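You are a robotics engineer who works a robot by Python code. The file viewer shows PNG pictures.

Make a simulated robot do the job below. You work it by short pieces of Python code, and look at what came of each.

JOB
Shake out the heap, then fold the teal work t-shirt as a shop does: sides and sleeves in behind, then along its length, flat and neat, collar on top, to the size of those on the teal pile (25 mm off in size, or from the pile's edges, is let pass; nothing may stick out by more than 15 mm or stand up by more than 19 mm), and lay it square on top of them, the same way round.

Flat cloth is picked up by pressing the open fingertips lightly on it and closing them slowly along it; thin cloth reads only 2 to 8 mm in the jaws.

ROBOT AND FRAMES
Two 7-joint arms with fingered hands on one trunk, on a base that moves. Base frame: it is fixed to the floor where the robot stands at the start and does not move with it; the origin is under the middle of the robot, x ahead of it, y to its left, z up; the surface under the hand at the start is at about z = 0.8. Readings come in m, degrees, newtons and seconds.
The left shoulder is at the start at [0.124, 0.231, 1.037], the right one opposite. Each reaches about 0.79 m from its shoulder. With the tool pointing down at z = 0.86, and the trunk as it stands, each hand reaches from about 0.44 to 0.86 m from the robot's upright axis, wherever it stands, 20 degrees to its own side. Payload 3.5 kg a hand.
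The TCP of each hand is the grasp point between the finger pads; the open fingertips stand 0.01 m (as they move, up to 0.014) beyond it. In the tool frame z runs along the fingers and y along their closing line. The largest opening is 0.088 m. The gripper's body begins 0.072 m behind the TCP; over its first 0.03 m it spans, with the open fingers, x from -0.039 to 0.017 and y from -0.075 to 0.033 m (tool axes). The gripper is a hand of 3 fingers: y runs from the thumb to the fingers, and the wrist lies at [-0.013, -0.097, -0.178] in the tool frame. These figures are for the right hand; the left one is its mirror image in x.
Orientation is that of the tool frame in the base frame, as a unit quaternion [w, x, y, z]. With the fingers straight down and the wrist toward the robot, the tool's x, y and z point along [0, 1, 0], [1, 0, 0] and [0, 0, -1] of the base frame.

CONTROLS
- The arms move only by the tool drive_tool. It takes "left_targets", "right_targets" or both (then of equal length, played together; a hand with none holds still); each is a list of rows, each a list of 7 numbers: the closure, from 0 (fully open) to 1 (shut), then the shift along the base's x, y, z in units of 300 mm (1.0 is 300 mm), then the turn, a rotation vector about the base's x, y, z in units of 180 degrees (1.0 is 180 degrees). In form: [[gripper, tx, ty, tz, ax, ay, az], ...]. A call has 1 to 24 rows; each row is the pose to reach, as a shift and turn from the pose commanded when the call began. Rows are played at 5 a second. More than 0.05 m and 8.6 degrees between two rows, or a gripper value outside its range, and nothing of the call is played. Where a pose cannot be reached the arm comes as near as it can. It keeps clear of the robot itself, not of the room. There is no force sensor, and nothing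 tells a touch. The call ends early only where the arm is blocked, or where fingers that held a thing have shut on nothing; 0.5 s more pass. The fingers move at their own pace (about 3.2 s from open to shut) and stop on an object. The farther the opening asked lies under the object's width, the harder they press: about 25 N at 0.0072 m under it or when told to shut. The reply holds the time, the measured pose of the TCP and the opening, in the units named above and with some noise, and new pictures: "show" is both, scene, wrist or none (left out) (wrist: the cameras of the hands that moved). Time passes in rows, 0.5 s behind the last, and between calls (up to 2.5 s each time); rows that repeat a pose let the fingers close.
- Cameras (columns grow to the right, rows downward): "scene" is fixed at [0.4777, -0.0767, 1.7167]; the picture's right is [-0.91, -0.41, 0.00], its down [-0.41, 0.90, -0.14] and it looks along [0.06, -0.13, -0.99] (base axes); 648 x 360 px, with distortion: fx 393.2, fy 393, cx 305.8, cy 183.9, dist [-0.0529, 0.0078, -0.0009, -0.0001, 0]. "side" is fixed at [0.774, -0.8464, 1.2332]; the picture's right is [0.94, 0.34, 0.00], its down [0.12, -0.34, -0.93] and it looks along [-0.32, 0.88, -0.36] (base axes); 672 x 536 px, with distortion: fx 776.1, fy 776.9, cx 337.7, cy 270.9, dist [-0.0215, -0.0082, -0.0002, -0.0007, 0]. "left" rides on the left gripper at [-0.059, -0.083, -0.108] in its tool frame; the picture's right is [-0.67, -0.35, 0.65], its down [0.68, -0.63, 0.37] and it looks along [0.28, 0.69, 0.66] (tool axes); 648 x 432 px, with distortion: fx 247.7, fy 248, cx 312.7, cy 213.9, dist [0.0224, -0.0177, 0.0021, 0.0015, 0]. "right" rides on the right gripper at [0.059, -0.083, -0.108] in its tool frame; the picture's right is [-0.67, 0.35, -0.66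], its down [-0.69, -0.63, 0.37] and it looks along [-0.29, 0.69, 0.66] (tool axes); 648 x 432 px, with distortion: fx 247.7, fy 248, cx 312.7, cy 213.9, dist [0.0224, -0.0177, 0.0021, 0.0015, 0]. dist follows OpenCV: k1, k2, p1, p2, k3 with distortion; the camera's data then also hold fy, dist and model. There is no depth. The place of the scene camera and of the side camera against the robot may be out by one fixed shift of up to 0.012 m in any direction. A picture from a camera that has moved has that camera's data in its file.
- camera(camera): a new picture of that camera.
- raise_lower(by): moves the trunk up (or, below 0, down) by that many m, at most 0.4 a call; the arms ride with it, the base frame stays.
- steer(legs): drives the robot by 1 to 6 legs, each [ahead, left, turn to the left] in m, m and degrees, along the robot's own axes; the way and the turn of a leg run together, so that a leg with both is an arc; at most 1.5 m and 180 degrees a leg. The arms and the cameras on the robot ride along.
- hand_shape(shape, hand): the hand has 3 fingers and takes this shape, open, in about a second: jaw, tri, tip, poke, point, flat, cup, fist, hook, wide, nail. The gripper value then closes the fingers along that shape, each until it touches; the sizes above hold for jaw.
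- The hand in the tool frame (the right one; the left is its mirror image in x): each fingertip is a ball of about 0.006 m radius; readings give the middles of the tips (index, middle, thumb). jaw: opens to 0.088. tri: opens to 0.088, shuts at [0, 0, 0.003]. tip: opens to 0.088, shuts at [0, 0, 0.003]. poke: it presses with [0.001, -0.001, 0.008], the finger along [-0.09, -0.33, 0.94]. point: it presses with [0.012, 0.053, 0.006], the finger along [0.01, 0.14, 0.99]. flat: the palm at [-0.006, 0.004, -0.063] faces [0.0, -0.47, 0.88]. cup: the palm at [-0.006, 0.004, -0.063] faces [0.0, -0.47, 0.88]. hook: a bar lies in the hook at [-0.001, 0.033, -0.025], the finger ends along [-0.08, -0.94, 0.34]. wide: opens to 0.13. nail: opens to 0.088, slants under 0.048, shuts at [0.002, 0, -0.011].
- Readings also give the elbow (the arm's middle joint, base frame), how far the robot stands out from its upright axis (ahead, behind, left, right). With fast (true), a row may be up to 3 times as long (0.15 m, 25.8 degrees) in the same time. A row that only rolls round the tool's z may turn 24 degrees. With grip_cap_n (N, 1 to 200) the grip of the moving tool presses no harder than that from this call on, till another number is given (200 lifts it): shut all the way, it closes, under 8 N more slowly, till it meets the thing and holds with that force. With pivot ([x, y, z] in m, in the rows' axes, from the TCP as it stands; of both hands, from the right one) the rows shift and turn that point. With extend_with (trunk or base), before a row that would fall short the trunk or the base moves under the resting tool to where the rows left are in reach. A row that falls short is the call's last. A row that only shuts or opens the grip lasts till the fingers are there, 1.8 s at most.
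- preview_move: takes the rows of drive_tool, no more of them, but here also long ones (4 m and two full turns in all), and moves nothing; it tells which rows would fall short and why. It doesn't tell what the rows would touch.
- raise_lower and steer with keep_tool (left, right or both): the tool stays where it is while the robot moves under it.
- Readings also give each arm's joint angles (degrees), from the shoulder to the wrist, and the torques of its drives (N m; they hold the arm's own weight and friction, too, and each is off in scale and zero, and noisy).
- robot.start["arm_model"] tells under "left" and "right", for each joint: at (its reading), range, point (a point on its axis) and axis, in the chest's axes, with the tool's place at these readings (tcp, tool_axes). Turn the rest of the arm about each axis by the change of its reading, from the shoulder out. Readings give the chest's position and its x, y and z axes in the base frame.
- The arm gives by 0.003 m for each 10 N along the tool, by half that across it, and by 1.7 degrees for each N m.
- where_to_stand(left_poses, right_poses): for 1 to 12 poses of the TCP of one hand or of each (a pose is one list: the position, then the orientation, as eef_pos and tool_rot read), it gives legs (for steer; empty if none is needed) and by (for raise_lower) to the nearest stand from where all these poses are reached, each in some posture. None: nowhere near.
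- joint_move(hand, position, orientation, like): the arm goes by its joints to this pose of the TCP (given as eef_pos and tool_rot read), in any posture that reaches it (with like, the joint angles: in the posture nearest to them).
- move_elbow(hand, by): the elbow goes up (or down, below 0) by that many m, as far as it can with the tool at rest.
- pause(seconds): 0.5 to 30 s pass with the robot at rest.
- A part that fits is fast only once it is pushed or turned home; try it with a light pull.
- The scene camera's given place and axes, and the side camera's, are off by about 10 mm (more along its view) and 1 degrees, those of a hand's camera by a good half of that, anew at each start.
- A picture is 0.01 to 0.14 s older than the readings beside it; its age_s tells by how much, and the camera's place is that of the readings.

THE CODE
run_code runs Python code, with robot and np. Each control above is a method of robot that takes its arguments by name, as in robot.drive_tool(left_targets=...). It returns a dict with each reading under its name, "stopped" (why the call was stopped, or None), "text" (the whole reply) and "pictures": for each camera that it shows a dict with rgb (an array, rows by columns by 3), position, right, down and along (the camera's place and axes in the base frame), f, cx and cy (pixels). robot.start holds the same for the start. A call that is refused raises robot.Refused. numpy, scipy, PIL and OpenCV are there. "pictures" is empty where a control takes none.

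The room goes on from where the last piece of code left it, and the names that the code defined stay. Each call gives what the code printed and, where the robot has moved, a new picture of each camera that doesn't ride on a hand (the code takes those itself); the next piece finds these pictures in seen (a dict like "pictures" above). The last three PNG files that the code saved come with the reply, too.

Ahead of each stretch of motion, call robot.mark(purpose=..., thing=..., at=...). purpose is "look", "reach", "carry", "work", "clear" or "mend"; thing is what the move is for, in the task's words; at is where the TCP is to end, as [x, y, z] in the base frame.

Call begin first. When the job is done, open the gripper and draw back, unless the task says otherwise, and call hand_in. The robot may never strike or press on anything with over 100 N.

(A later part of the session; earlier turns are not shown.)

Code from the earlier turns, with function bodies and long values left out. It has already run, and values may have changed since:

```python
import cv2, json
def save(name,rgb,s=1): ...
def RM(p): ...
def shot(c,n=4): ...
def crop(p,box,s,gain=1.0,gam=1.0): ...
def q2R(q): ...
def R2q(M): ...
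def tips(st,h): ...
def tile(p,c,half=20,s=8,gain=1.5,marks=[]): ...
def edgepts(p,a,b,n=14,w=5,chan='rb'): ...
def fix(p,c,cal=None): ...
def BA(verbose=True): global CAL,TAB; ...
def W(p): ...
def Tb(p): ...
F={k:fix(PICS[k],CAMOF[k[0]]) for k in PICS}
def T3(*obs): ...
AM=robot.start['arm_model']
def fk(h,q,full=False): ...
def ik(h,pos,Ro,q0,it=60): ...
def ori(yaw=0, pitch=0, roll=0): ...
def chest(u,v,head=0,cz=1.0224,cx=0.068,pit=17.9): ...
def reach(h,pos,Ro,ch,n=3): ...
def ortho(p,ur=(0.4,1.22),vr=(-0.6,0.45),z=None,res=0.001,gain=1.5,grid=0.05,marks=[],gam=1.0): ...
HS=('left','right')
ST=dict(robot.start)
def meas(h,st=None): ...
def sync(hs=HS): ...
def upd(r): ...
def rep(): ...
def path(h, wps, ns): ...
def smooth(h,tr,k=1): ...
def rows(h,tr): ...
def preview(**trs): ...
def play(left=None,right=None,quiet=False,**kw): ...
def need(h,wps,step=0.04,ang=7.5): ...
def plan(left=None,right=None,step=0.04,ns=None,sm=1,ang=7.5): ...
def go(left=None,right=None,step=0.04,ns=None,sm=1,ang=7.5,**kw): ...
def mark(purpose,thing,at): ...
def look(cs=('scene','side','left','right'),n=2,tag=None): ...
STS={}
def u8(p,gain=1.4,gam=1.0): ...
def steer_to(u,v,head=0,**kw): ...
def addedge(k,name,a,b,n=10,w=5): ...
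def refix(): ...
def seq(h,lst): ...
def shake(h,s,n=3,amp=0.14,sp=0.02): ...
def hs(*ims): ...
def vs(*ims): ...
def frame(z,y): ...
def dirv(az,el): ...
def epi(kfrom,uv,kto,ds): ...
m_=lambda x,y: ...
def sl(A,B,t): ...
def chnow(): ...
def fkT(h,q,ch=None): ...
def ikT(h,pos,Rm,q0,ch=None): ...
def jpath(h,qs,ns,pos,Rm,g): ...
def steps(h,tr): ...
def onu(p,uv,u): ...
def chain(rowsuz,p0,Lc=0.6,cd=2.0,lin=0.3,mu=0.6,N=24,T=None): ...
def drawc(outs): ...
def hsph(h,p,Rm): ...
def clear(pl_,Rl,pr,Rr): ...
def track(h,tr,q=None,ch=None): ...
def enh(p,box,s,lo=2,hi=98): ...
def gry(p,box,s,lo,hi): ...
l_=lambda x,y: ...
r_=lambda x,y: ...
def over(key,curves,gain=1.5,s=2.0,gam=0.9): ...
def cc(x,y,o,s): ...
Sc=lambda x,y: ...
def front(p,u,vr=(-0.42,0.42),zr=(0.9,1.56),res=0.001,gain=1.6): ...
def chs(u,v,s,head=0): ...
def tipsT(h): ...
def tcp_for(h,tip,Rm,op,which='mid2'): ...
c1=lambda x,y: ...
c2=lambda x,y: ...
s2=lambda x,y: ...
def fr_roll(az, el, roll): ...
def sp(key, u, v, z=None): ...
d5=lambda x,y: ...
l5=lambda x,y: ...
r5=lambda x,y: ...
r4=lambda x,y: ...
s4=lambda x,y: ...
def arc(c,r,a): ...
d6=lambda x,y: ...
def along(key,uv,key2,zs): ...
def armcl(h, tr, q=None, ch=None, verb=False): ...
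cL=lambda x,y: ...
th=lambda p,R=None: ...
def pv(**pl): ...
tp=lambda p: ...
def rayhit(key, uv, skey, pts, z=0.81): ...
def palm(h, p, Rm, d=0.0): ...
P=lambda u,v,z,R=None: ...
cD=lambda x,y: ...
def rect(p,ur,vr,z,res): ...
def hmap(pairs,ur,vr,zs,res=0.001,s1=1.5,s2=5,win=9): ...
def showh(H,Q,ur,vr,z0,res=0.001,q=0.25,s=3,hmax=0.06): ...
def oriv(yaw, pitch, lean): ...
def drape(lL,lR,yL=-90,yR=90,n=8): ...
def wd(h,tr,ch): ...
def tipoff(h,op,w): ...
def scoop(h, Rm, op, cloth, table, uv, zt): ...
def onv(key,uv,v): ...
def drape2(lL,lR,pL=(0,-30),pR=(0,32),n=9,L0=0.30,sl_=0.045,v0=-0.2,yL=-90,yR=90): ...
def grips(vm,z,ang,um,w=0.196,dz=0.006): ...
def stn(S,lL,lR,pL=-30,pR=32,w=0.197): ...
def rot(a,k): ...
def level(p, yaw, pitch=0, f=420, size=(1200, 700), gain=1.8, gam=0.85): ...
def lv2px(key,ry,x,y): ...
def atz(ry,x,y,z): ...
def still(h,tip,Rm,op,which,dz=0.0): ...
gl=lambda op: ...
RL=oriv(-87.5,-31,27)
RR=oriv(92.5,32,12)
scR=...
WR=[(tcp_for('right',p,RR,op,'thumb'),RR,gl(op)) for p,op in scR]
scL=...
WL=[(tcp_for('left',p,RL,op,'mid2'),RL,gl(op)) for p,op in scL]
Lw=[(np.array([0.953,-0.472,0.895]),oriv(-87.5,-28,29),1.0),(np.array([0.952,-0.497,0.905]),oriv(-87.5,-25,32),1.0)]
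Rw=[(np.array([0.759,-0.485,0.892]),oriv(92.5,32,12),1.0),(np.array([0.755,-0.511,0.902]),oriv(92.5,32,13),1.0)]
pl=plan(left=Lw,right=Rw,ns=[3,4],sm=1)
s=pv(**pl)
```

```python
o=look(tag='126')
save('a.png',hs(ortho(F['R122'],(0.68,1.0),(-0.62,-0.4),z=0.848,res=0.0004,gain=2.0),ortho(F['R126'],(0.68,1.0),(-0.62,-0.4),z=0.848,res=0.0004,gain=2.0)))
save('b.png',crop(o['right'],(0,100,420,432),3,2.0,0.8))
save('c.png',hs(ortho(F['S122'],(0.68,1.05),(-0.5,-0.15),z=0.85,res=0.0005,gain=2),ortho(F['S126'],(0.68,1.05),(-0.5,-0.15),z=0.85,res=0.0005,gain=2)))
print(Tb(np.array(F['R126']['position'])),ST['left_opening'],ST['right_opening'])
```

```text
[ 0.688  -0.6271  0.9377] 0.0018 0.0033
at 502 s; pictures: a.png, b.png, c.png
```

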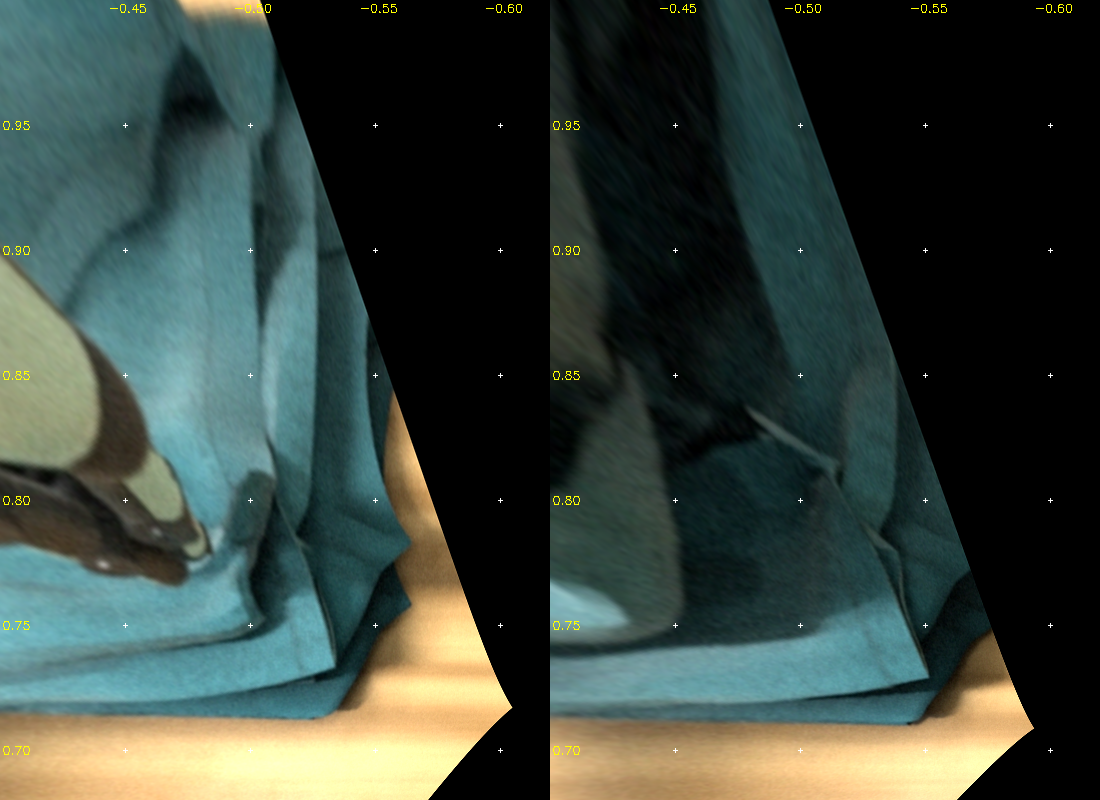

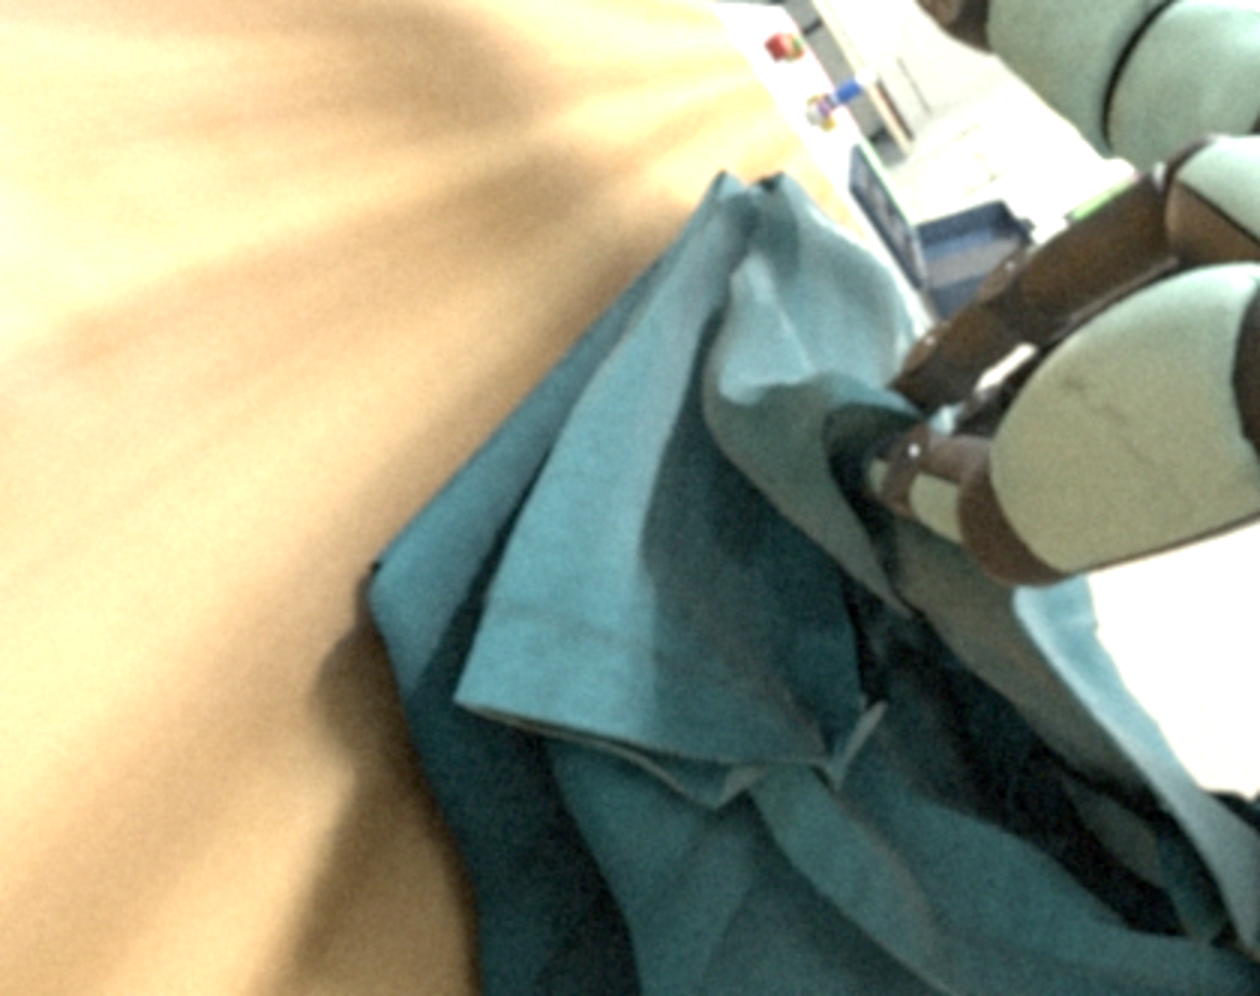

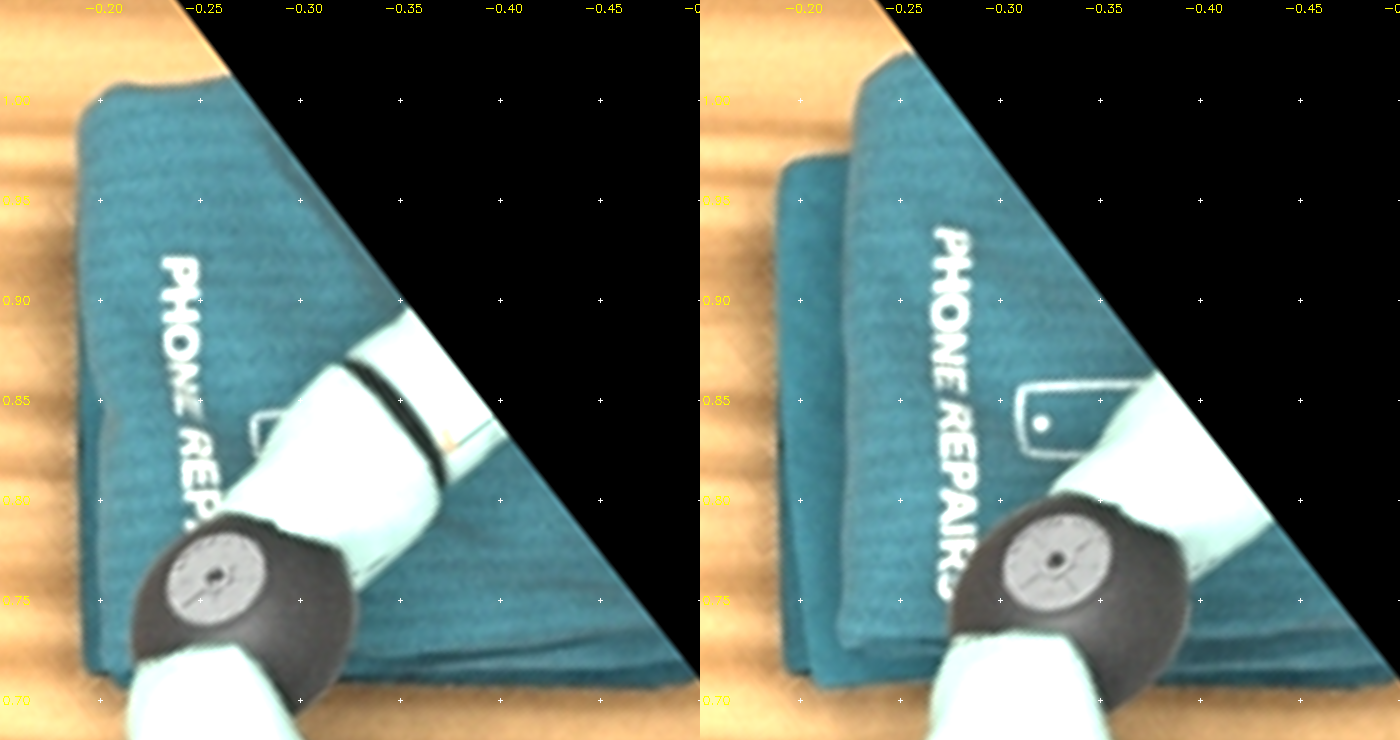

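```python
Lw=[(np.array([0.951,-0.468,0.945]),oriv(-87.5,-23,30),1.0),(np.array([0.950,-0.448,0.985]),oriv(-87.5,-20,29),1.0),(np.array([0.950,-0.476,0.985]),oriv(-87.5,-22,30),1.0)]
Rw=[(np.array([0.754,-0.482,0.942]),oriv(92.5,28,14),1.0),(np.array([0.753,-0.462,0.982]),oriv(92.5,24,15),1.0),(np.array([0.753,-0.493,0.982]),oriv(92.5,26,15),1.0)]
pl=plan(left=Lw,right=Rw,ns=[3,3,4],sm=1)
s=pv(**pl);print(s,np.round(wd('left',Lw,chnow()),3),np.round(wd('right',Rw,chnow()),3))
if 'every row' in s:
    mark('work','teal work t-shirt',Lw[-1][0])
    play(**pl)
    o=look(tag='127')
    save('a.png',hs(ortho(F['R127'],(0.68,1.05),(-0.6,-0.3),z=0.848,res=0.0005,gain=2.4),ortho(F['S127'],(0.68,1.05),(-0.5,-0.15),z=0.85,res=0.0005,gain=2)))
    im3,pj3,ry3=level(F['R127'],55,30,f=700,size=(1300,800),gain=2.4,gam=0.75);save('c.png',im3)
```

```text
every row is in reach [0.544 0.54  0.553] [0.556 0.554 0.556]
t 504.6 stopped None base [ 0.1786 -0.3397] -28.7 chest [ 0.2351 -0.372   1.0273] 17.6 [-0.116, 0.339]
left [ 0.9499 -0.4764  0.9852] err mm [-0.1 -0.4  0.2] deg 0.4 open 0.0018 q [100.0, 43.4, -36.6, 54.0, 92.0, -108.4, -15.9] elb [ 0.69 -0.25  1.05]
right [ 0.7525 -0.493   0.9816] err mm [-0.5 -0.  -0.4] deg 0.1 open 0.0033 q [99.8, 17.4, -37.7, 52.2, 141.6, -90.5, -45.5] elb [ 0.45 -0.72  1.01]
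at 505 s; pictures: scene, side, a.png, c.png
```

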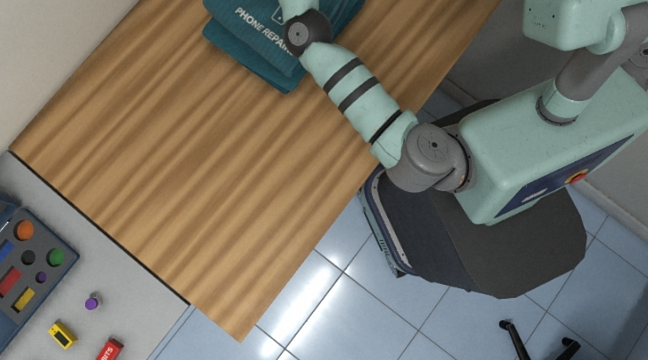

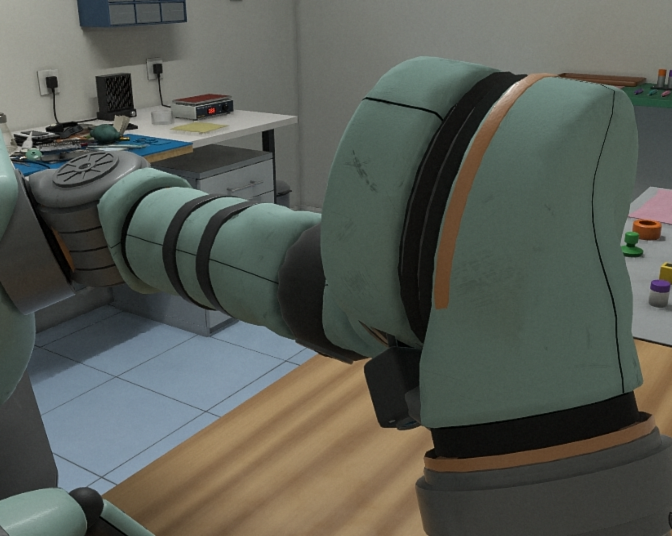

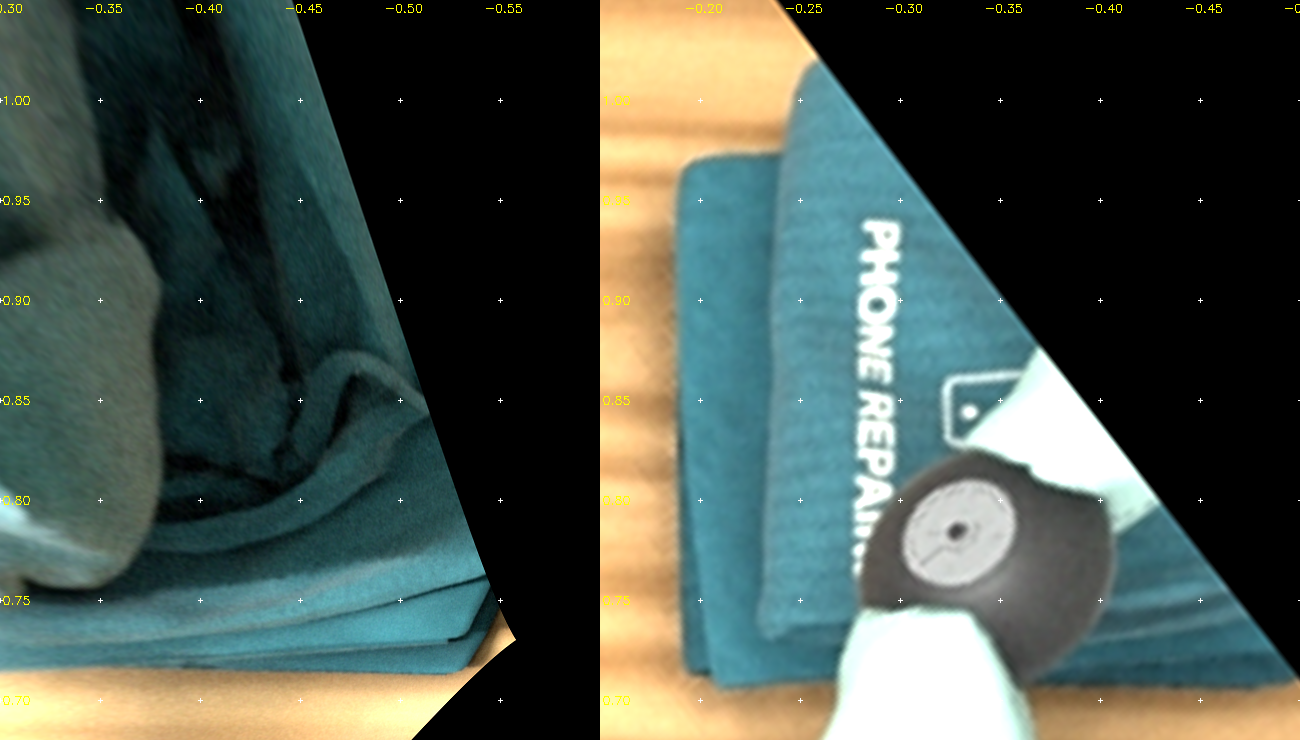

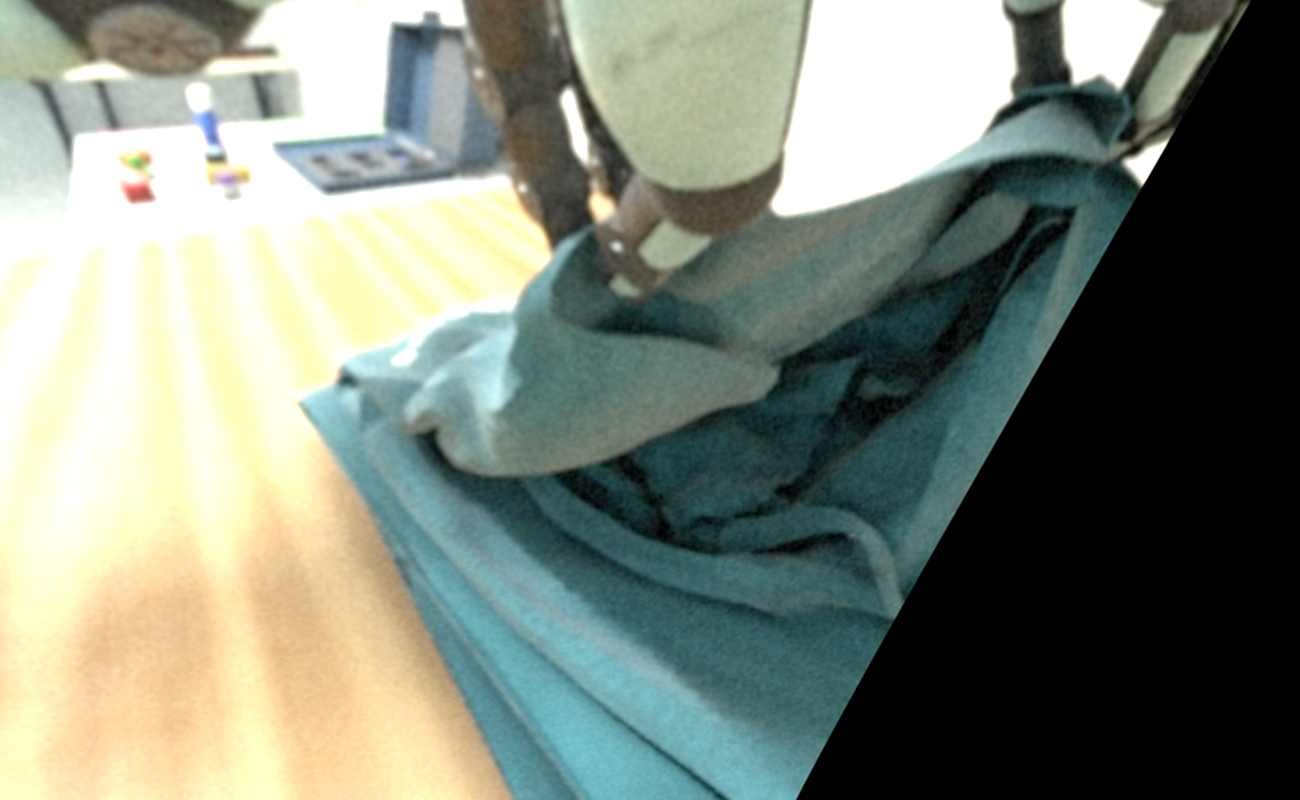

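```python
o=look(tag='128',n=4)
save('a.png',crop(o['right'],(0,130,400,432),3.2,2.6,0.75))
save('b.png',crop(o['left'],(150,0,648,432),2.4,2.0,0.8))
save('c.png',hs(ortho(F['L128'],(0.68,1.08),(-0.62,-0.3),z=0.848,res=0.0005,gain=2.2),ortho(F['R128'],(0.68,1.08),(-0.6,-0.2),z=0.84,res=0.0005,gain=2.6,gam=0.8)))
print(Tb(np.array(F['R128']['position'])),Tb(np.array(F['L128']['position'])))
```

```text
[ 0.6822 -0.6034  1.0274] [ 0.8451 -0.4274  1.0785]
at 505 s; pictures: a.png, b.png, c.png
```

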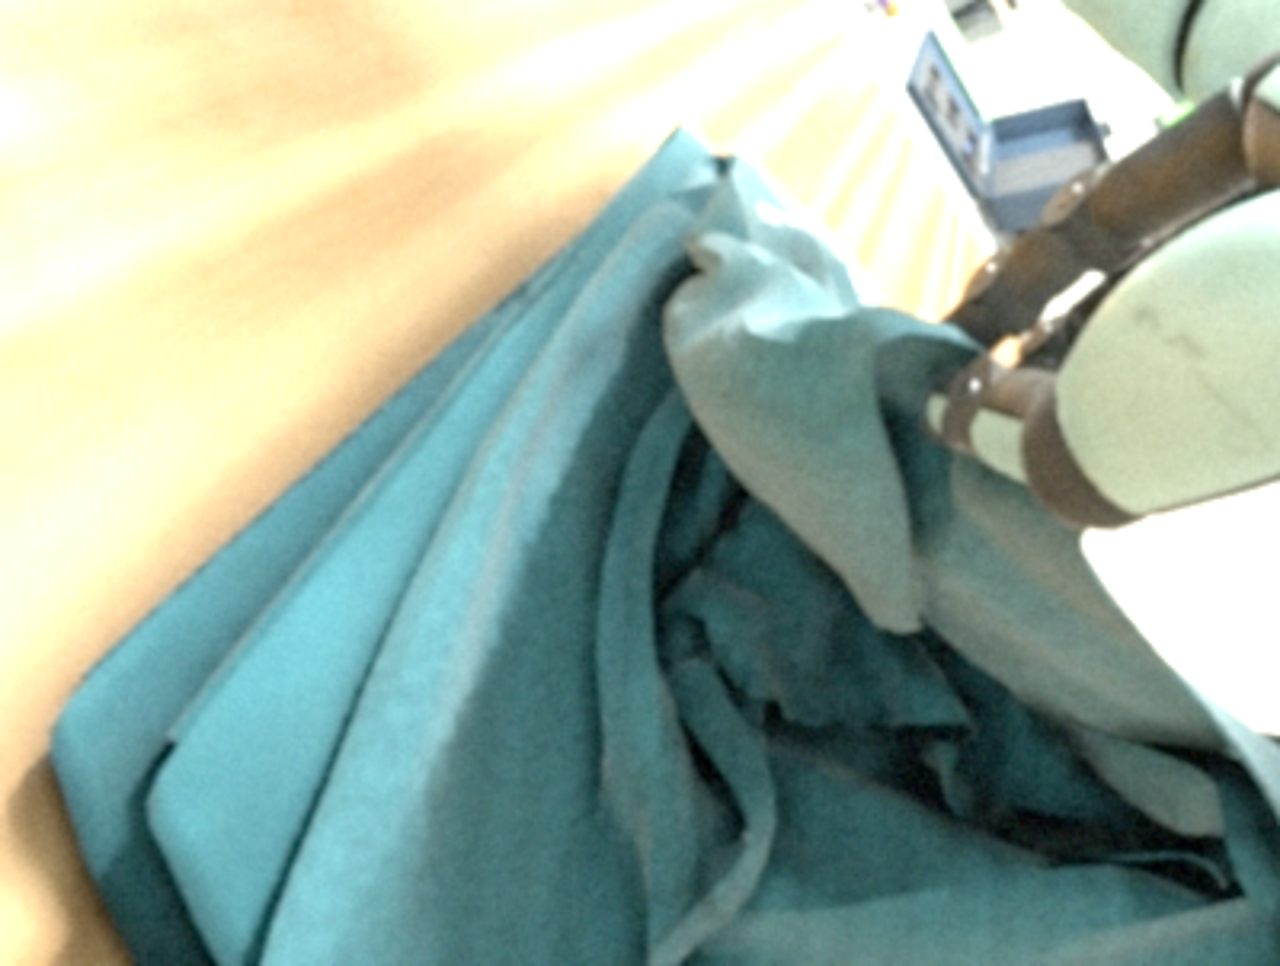

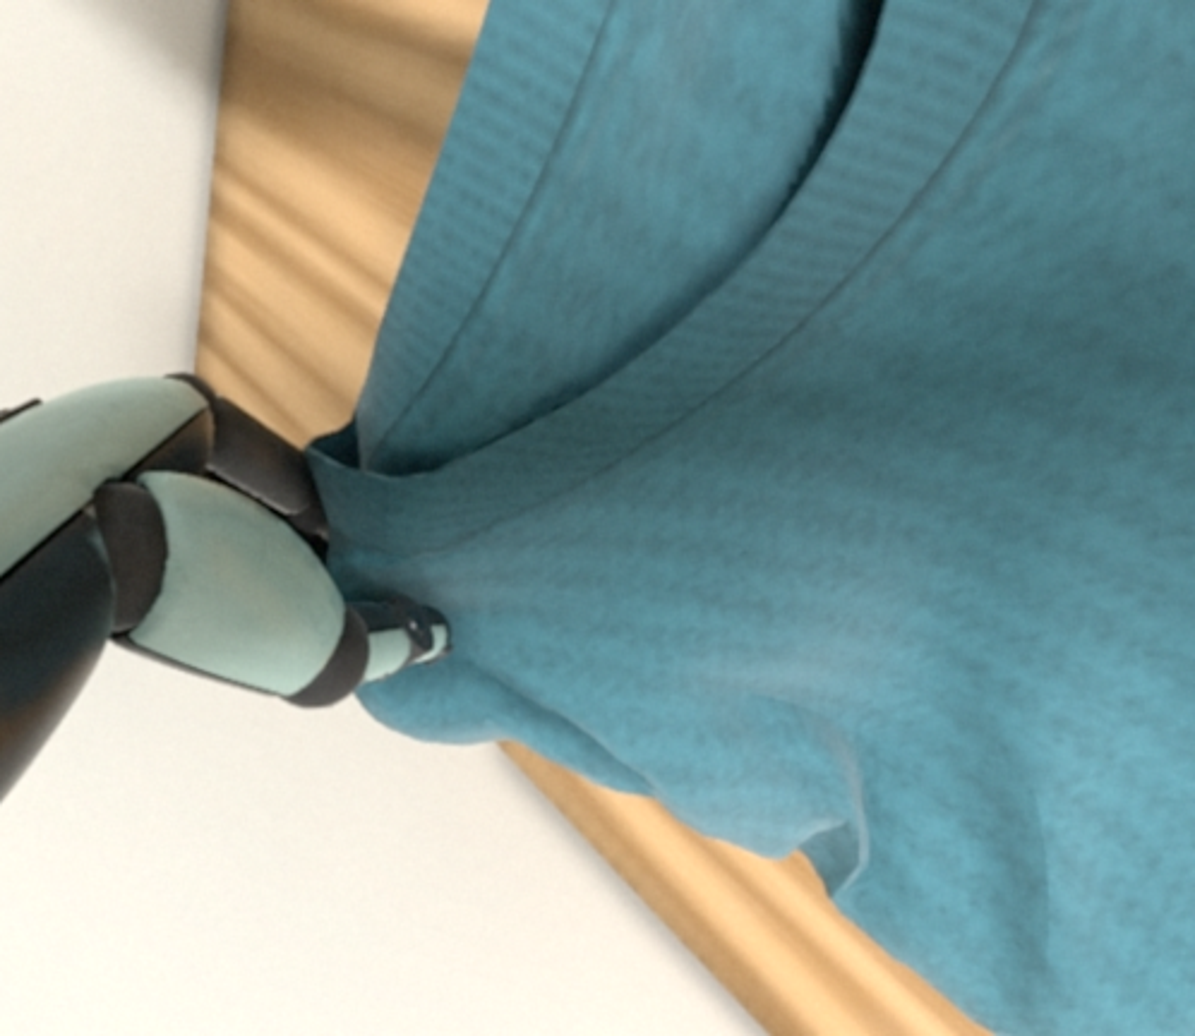

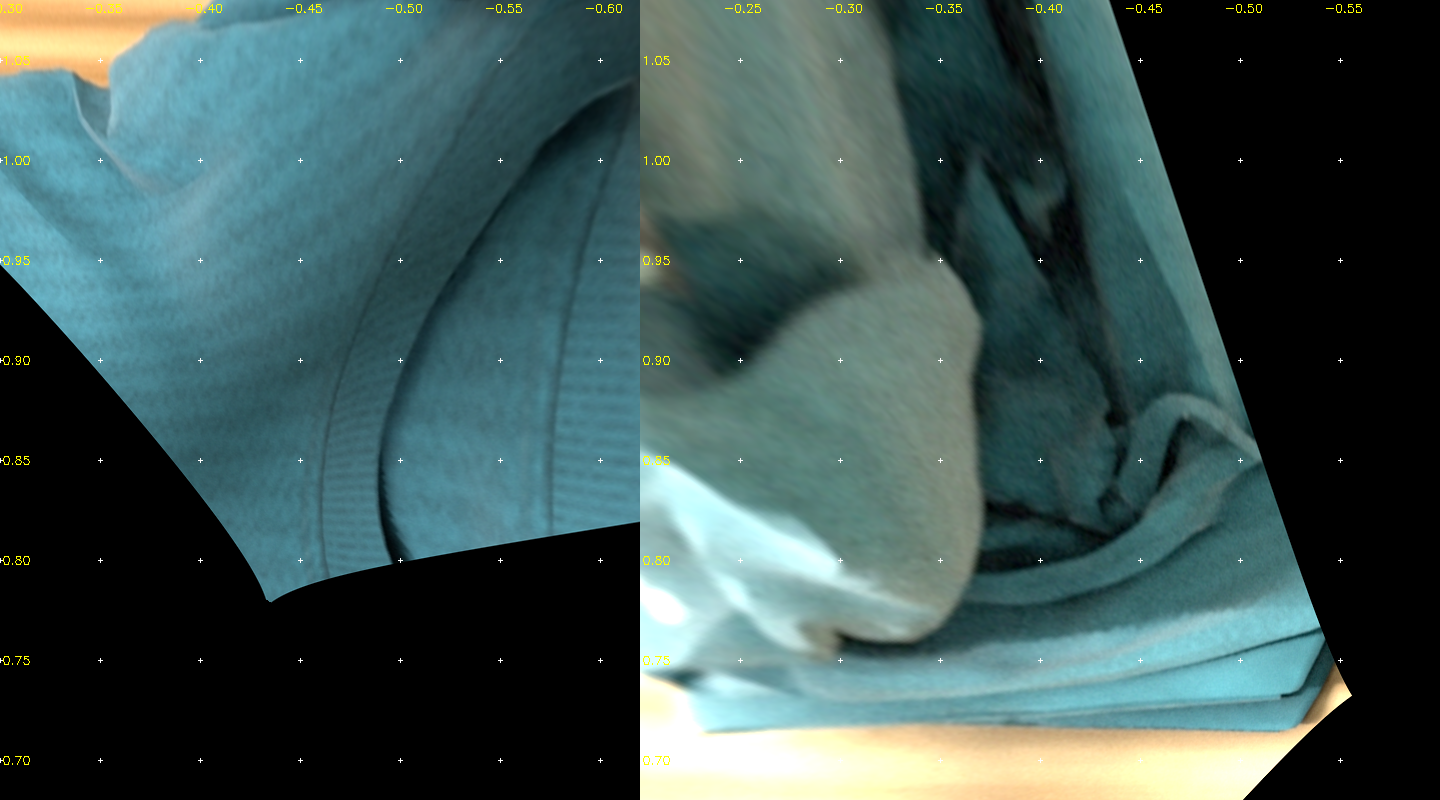

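```python
tags=[k[1:] for k in F if k[0]=='D']
print(tags[-60:])
def mont(keys,box,s,cols,gain=2.0,gam=0.8):
    ims=[]
    for k in keys:
        im=np.ascontiguousarray(crop(F[k],box,s,gain,gam));cv2.putText(im,k,(5,18),0,0.6,(255,0,0),2);ims.append(im)
    return vs(*[hs(*ims[i:i+cols]) for i in range(0,len(ims),cols)])
sel=[t for t in tags if t.isdigit() and 84<=int(t)<=103]
save('a.png',mont(['D'+t for t in sel],(100,0,672,536),0.5,5))
save('b.png',mont(['S'+t for t in sel if 'S'+t in F],(40,0,460,360),0.68,5,1.6,0.9))
```

```text
['63', '64', '66', '67', '68', '69', '70', '71', '72', '74', '75', '76', '77', '79', '80', '82', '83', '84', '85', '86', '87', '88', '89', '90', '91', '92', '93', '95', '96', '97', '98', '99', '100', '101', '102', '103', '105', '106', '107', '108', '109', '110', '111', '112', '113', '114', '115', '116', '117', '118', '119', '120', '121', '122', '123', '124', '125', '126', '127', '128']
at 505 s; pictures: a.png, b.png
```

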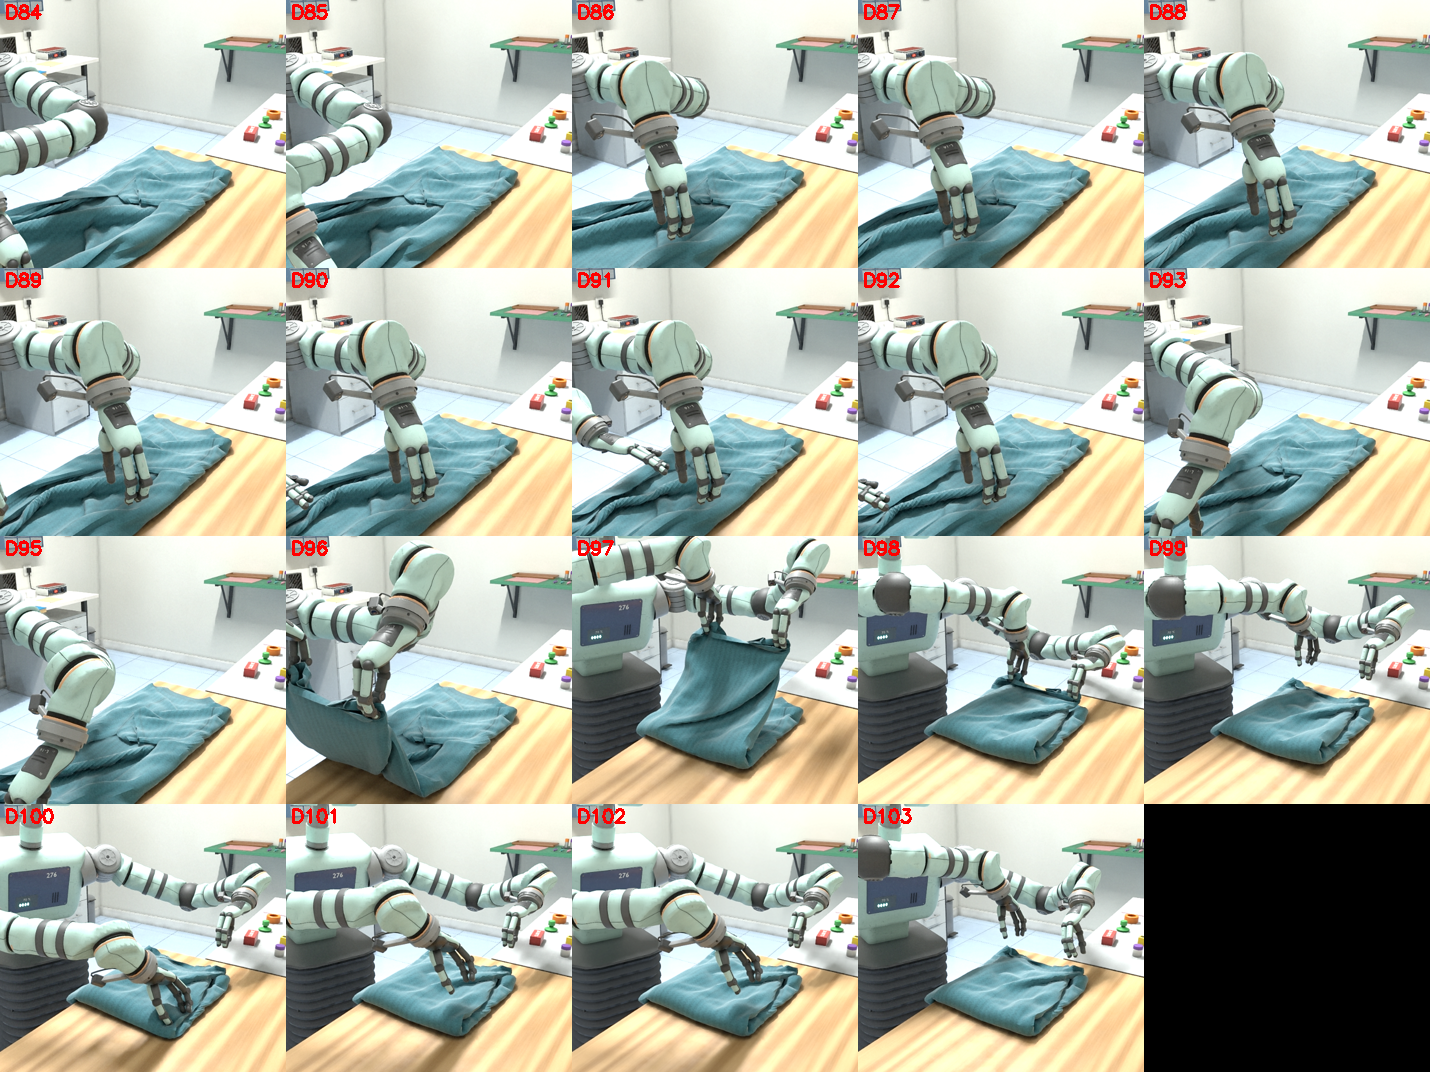

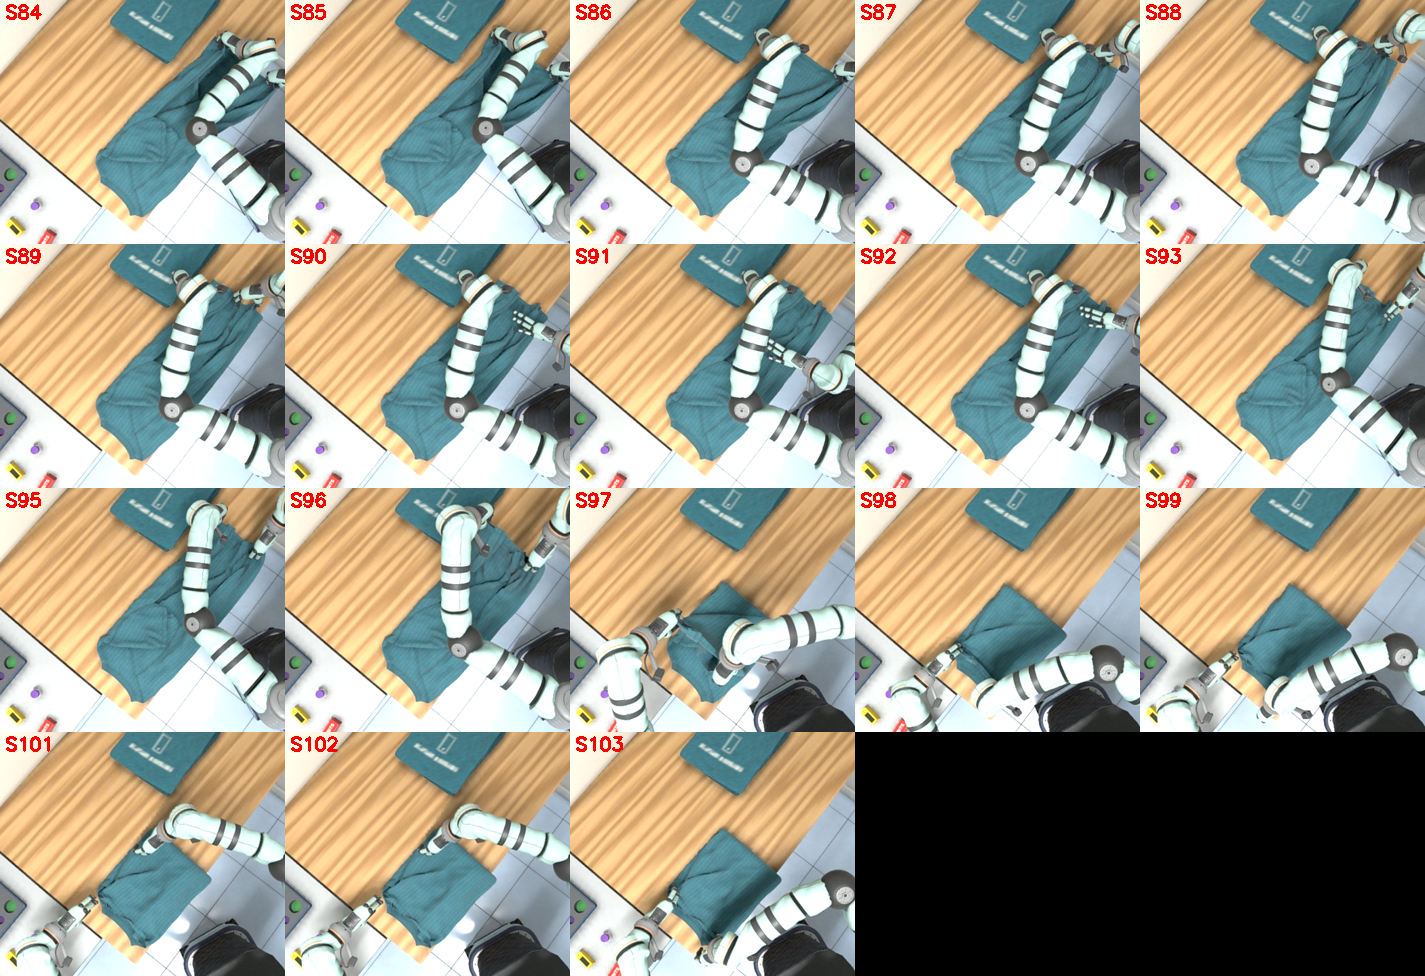

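```python
save('a.png',hs(ortho(F['S95'],(0.38,0.80),(-0.40,0.33),z=0.812,res=0.0006,gain=2.2,gam=0.9)))
save('b.png',crop(F['D95'],(180,260,600,536),3,2.4,0.8))
save('c.png',hs(ortho(F['S103'],(0.38,0.80),(-0.1,0.33),z=0.822,res=0.0006,gain=2.2,gam=0.9),crop(F['D103'],(220,260,580,480),2,2.4,0.8)))
```

```text
at 505 s; pictures: a.png, b.png, c.png
```

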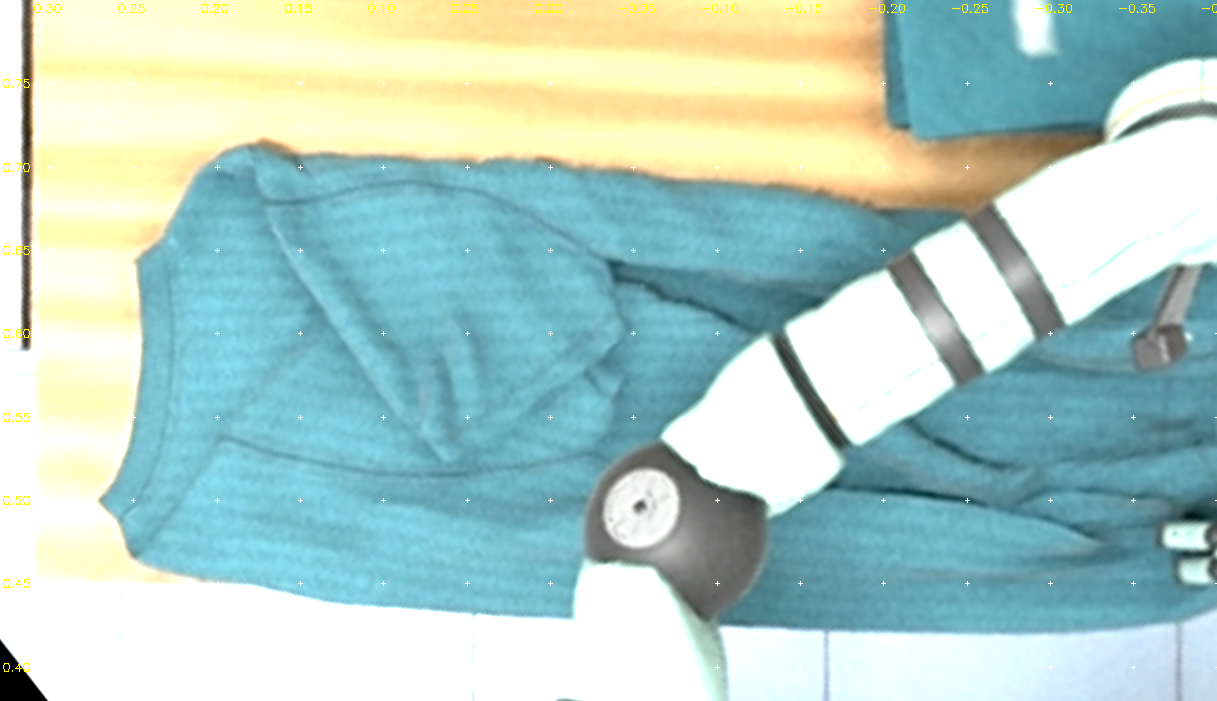

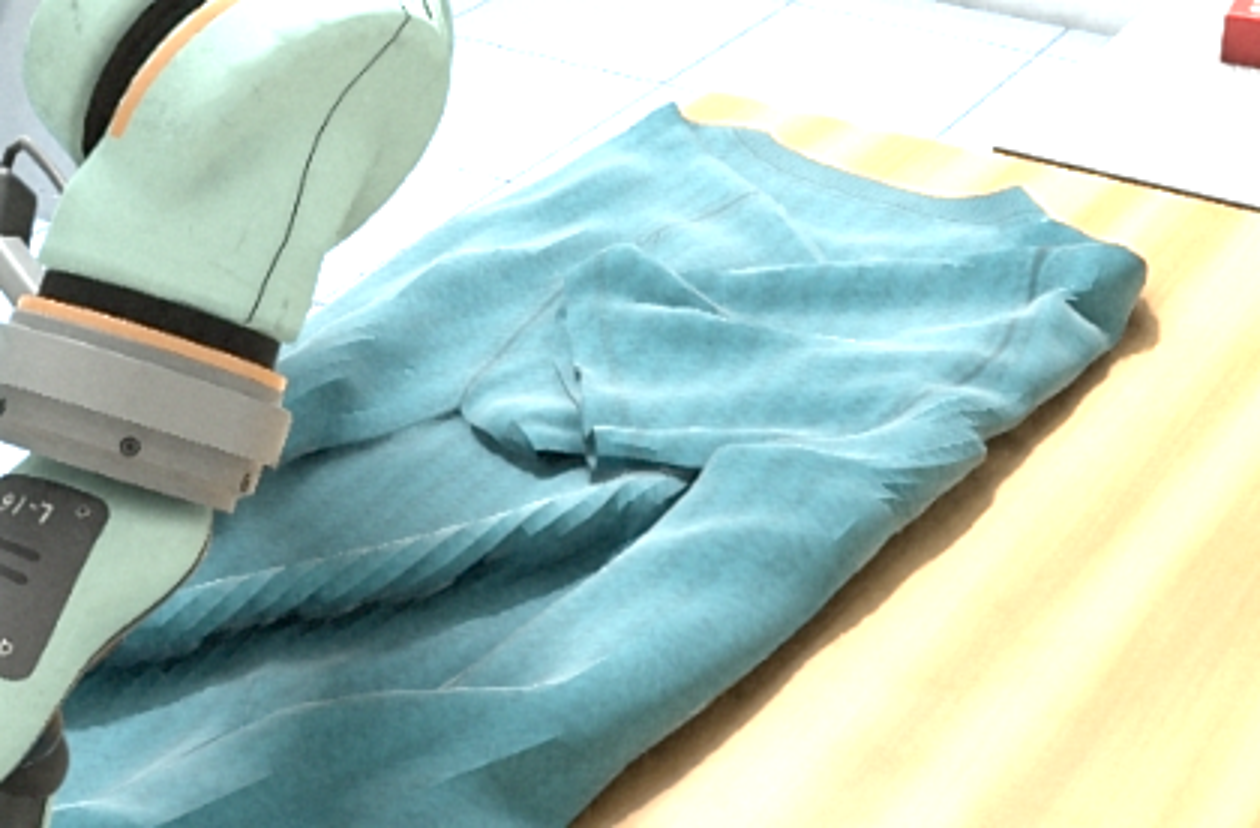

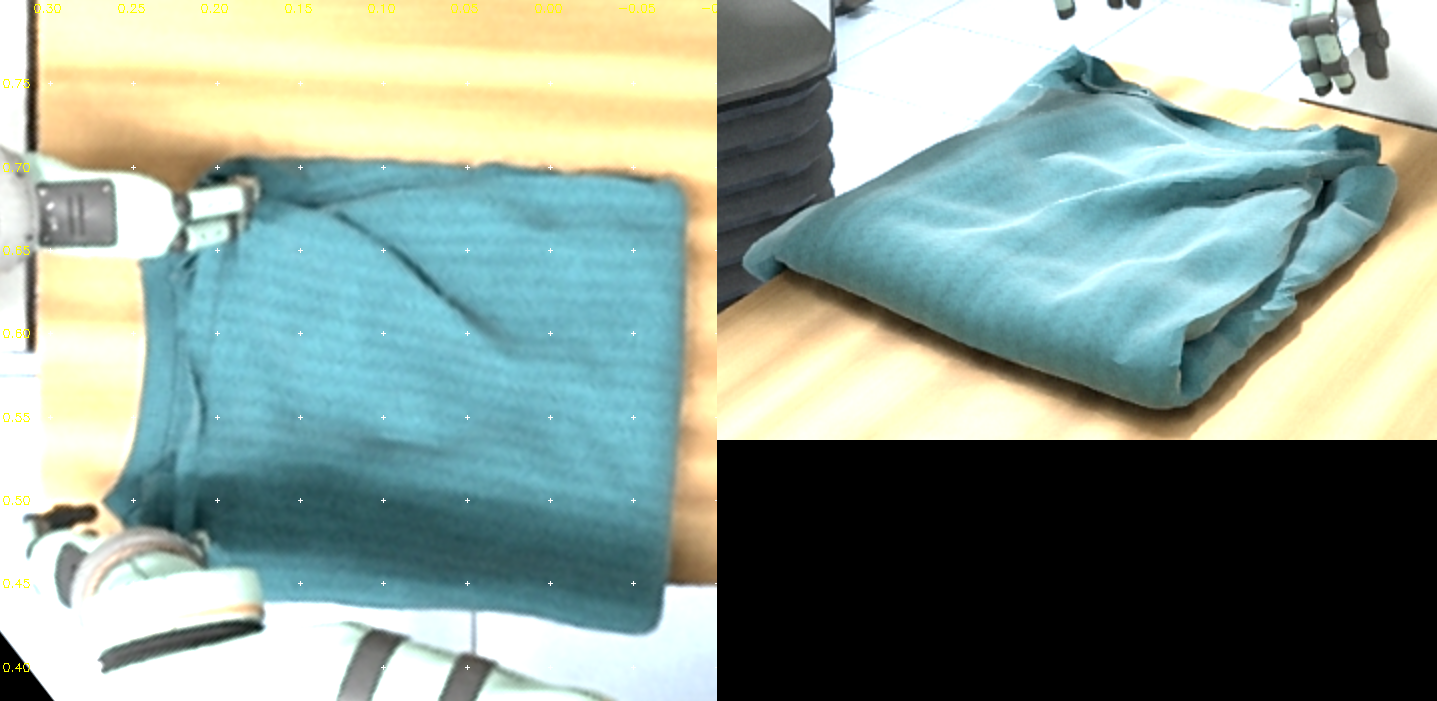

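```python
for t in ['37','4','54']:
    s=STS[t];x,y,hd=s['robot x, y, heading'];c=np.array(s['chest position']);A=np.array(s['chest axes']).T
    sh=A@np.array(AM['right']['point'][1])+c;hdv=np.array([np.cos(np.radians(hd)),np.sin(np.radians(hd))])
    print(t,c[2],'shoulder ahead',((sh[:2]-[x,y])@hdv).round(3),'z',sh[2].round(3))
Lw=[(np.array([0.948,-0.437,1.012]),oriv(-88,-12,29),1.0)]
Rw=[(np.array([0.751,-0.453,1.010]),oriv(92,-10,19),1.0)]
pl=plan(left=Lw,right=Rw,ns=[6],sm=1)
s=pv(**pl);print(s,np.round(wd('left',Lw,chnow()),3),np.round(wd('right',Rw,chnow()),3),clear(Lw[0][0],Lw[0][1],Rw[0][0],Rw[0][1]))
if 'every row' in s:
    mark('mend','teal work t-shirt',Lw[-1][0])
    play(**pl)
    o=look(tag='129',n=3)
    save('a.png',hs(ortho(F['R129'],(0.68,1.08),(-0.62,-0.25),z=0.845,res=0.0005,gain=2.6,gam=0.8),ortho(F['S129'],(0.68,1.08),(-0.5,-0.15),z=0.85,res=0.0005,gain=2)))
    save('b.png',crop(o['right'],(0,100,450,432),2.8,2.6,0.75))
```

```text
37 1.2142 shoulder ahead 0.052 z 1.235
4 1.357 shoulder ahead 0.029 z 1.382
54 1.0276 shoulder ahead 0.122 z 1.035
every row is in reach [0.529] [0.561] 0.06149371796288805
t 507.6 stopped None base [ 0.1786 -0.3397] -28.7 chest [ 0.2351 -0.3712  1.0273] 17.6 [-0.116, 0.339]
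left [ 0.9481 -0.4365  1.0118] err mm [ 0.1  0.5 -0.2] deg 0.2 open 0.0015 q [94.7, 52.4, -29.7, 63.9, 99.1, -107.1, -14.3] elb [ 0.7  -0.2   1.04]
right [ 0.7505 -0.4523  1.01  ] err mm [-0.5  0.7  0. ] deg 0.2 open 0.0033 q [119.7, 11.7, -52.3, 50.0, 128.2, -98.7, -32.0] elb [ 0.47 -0.65  1.1 ]
at 508 s; pictures: scene, side, a.png, b.png
```

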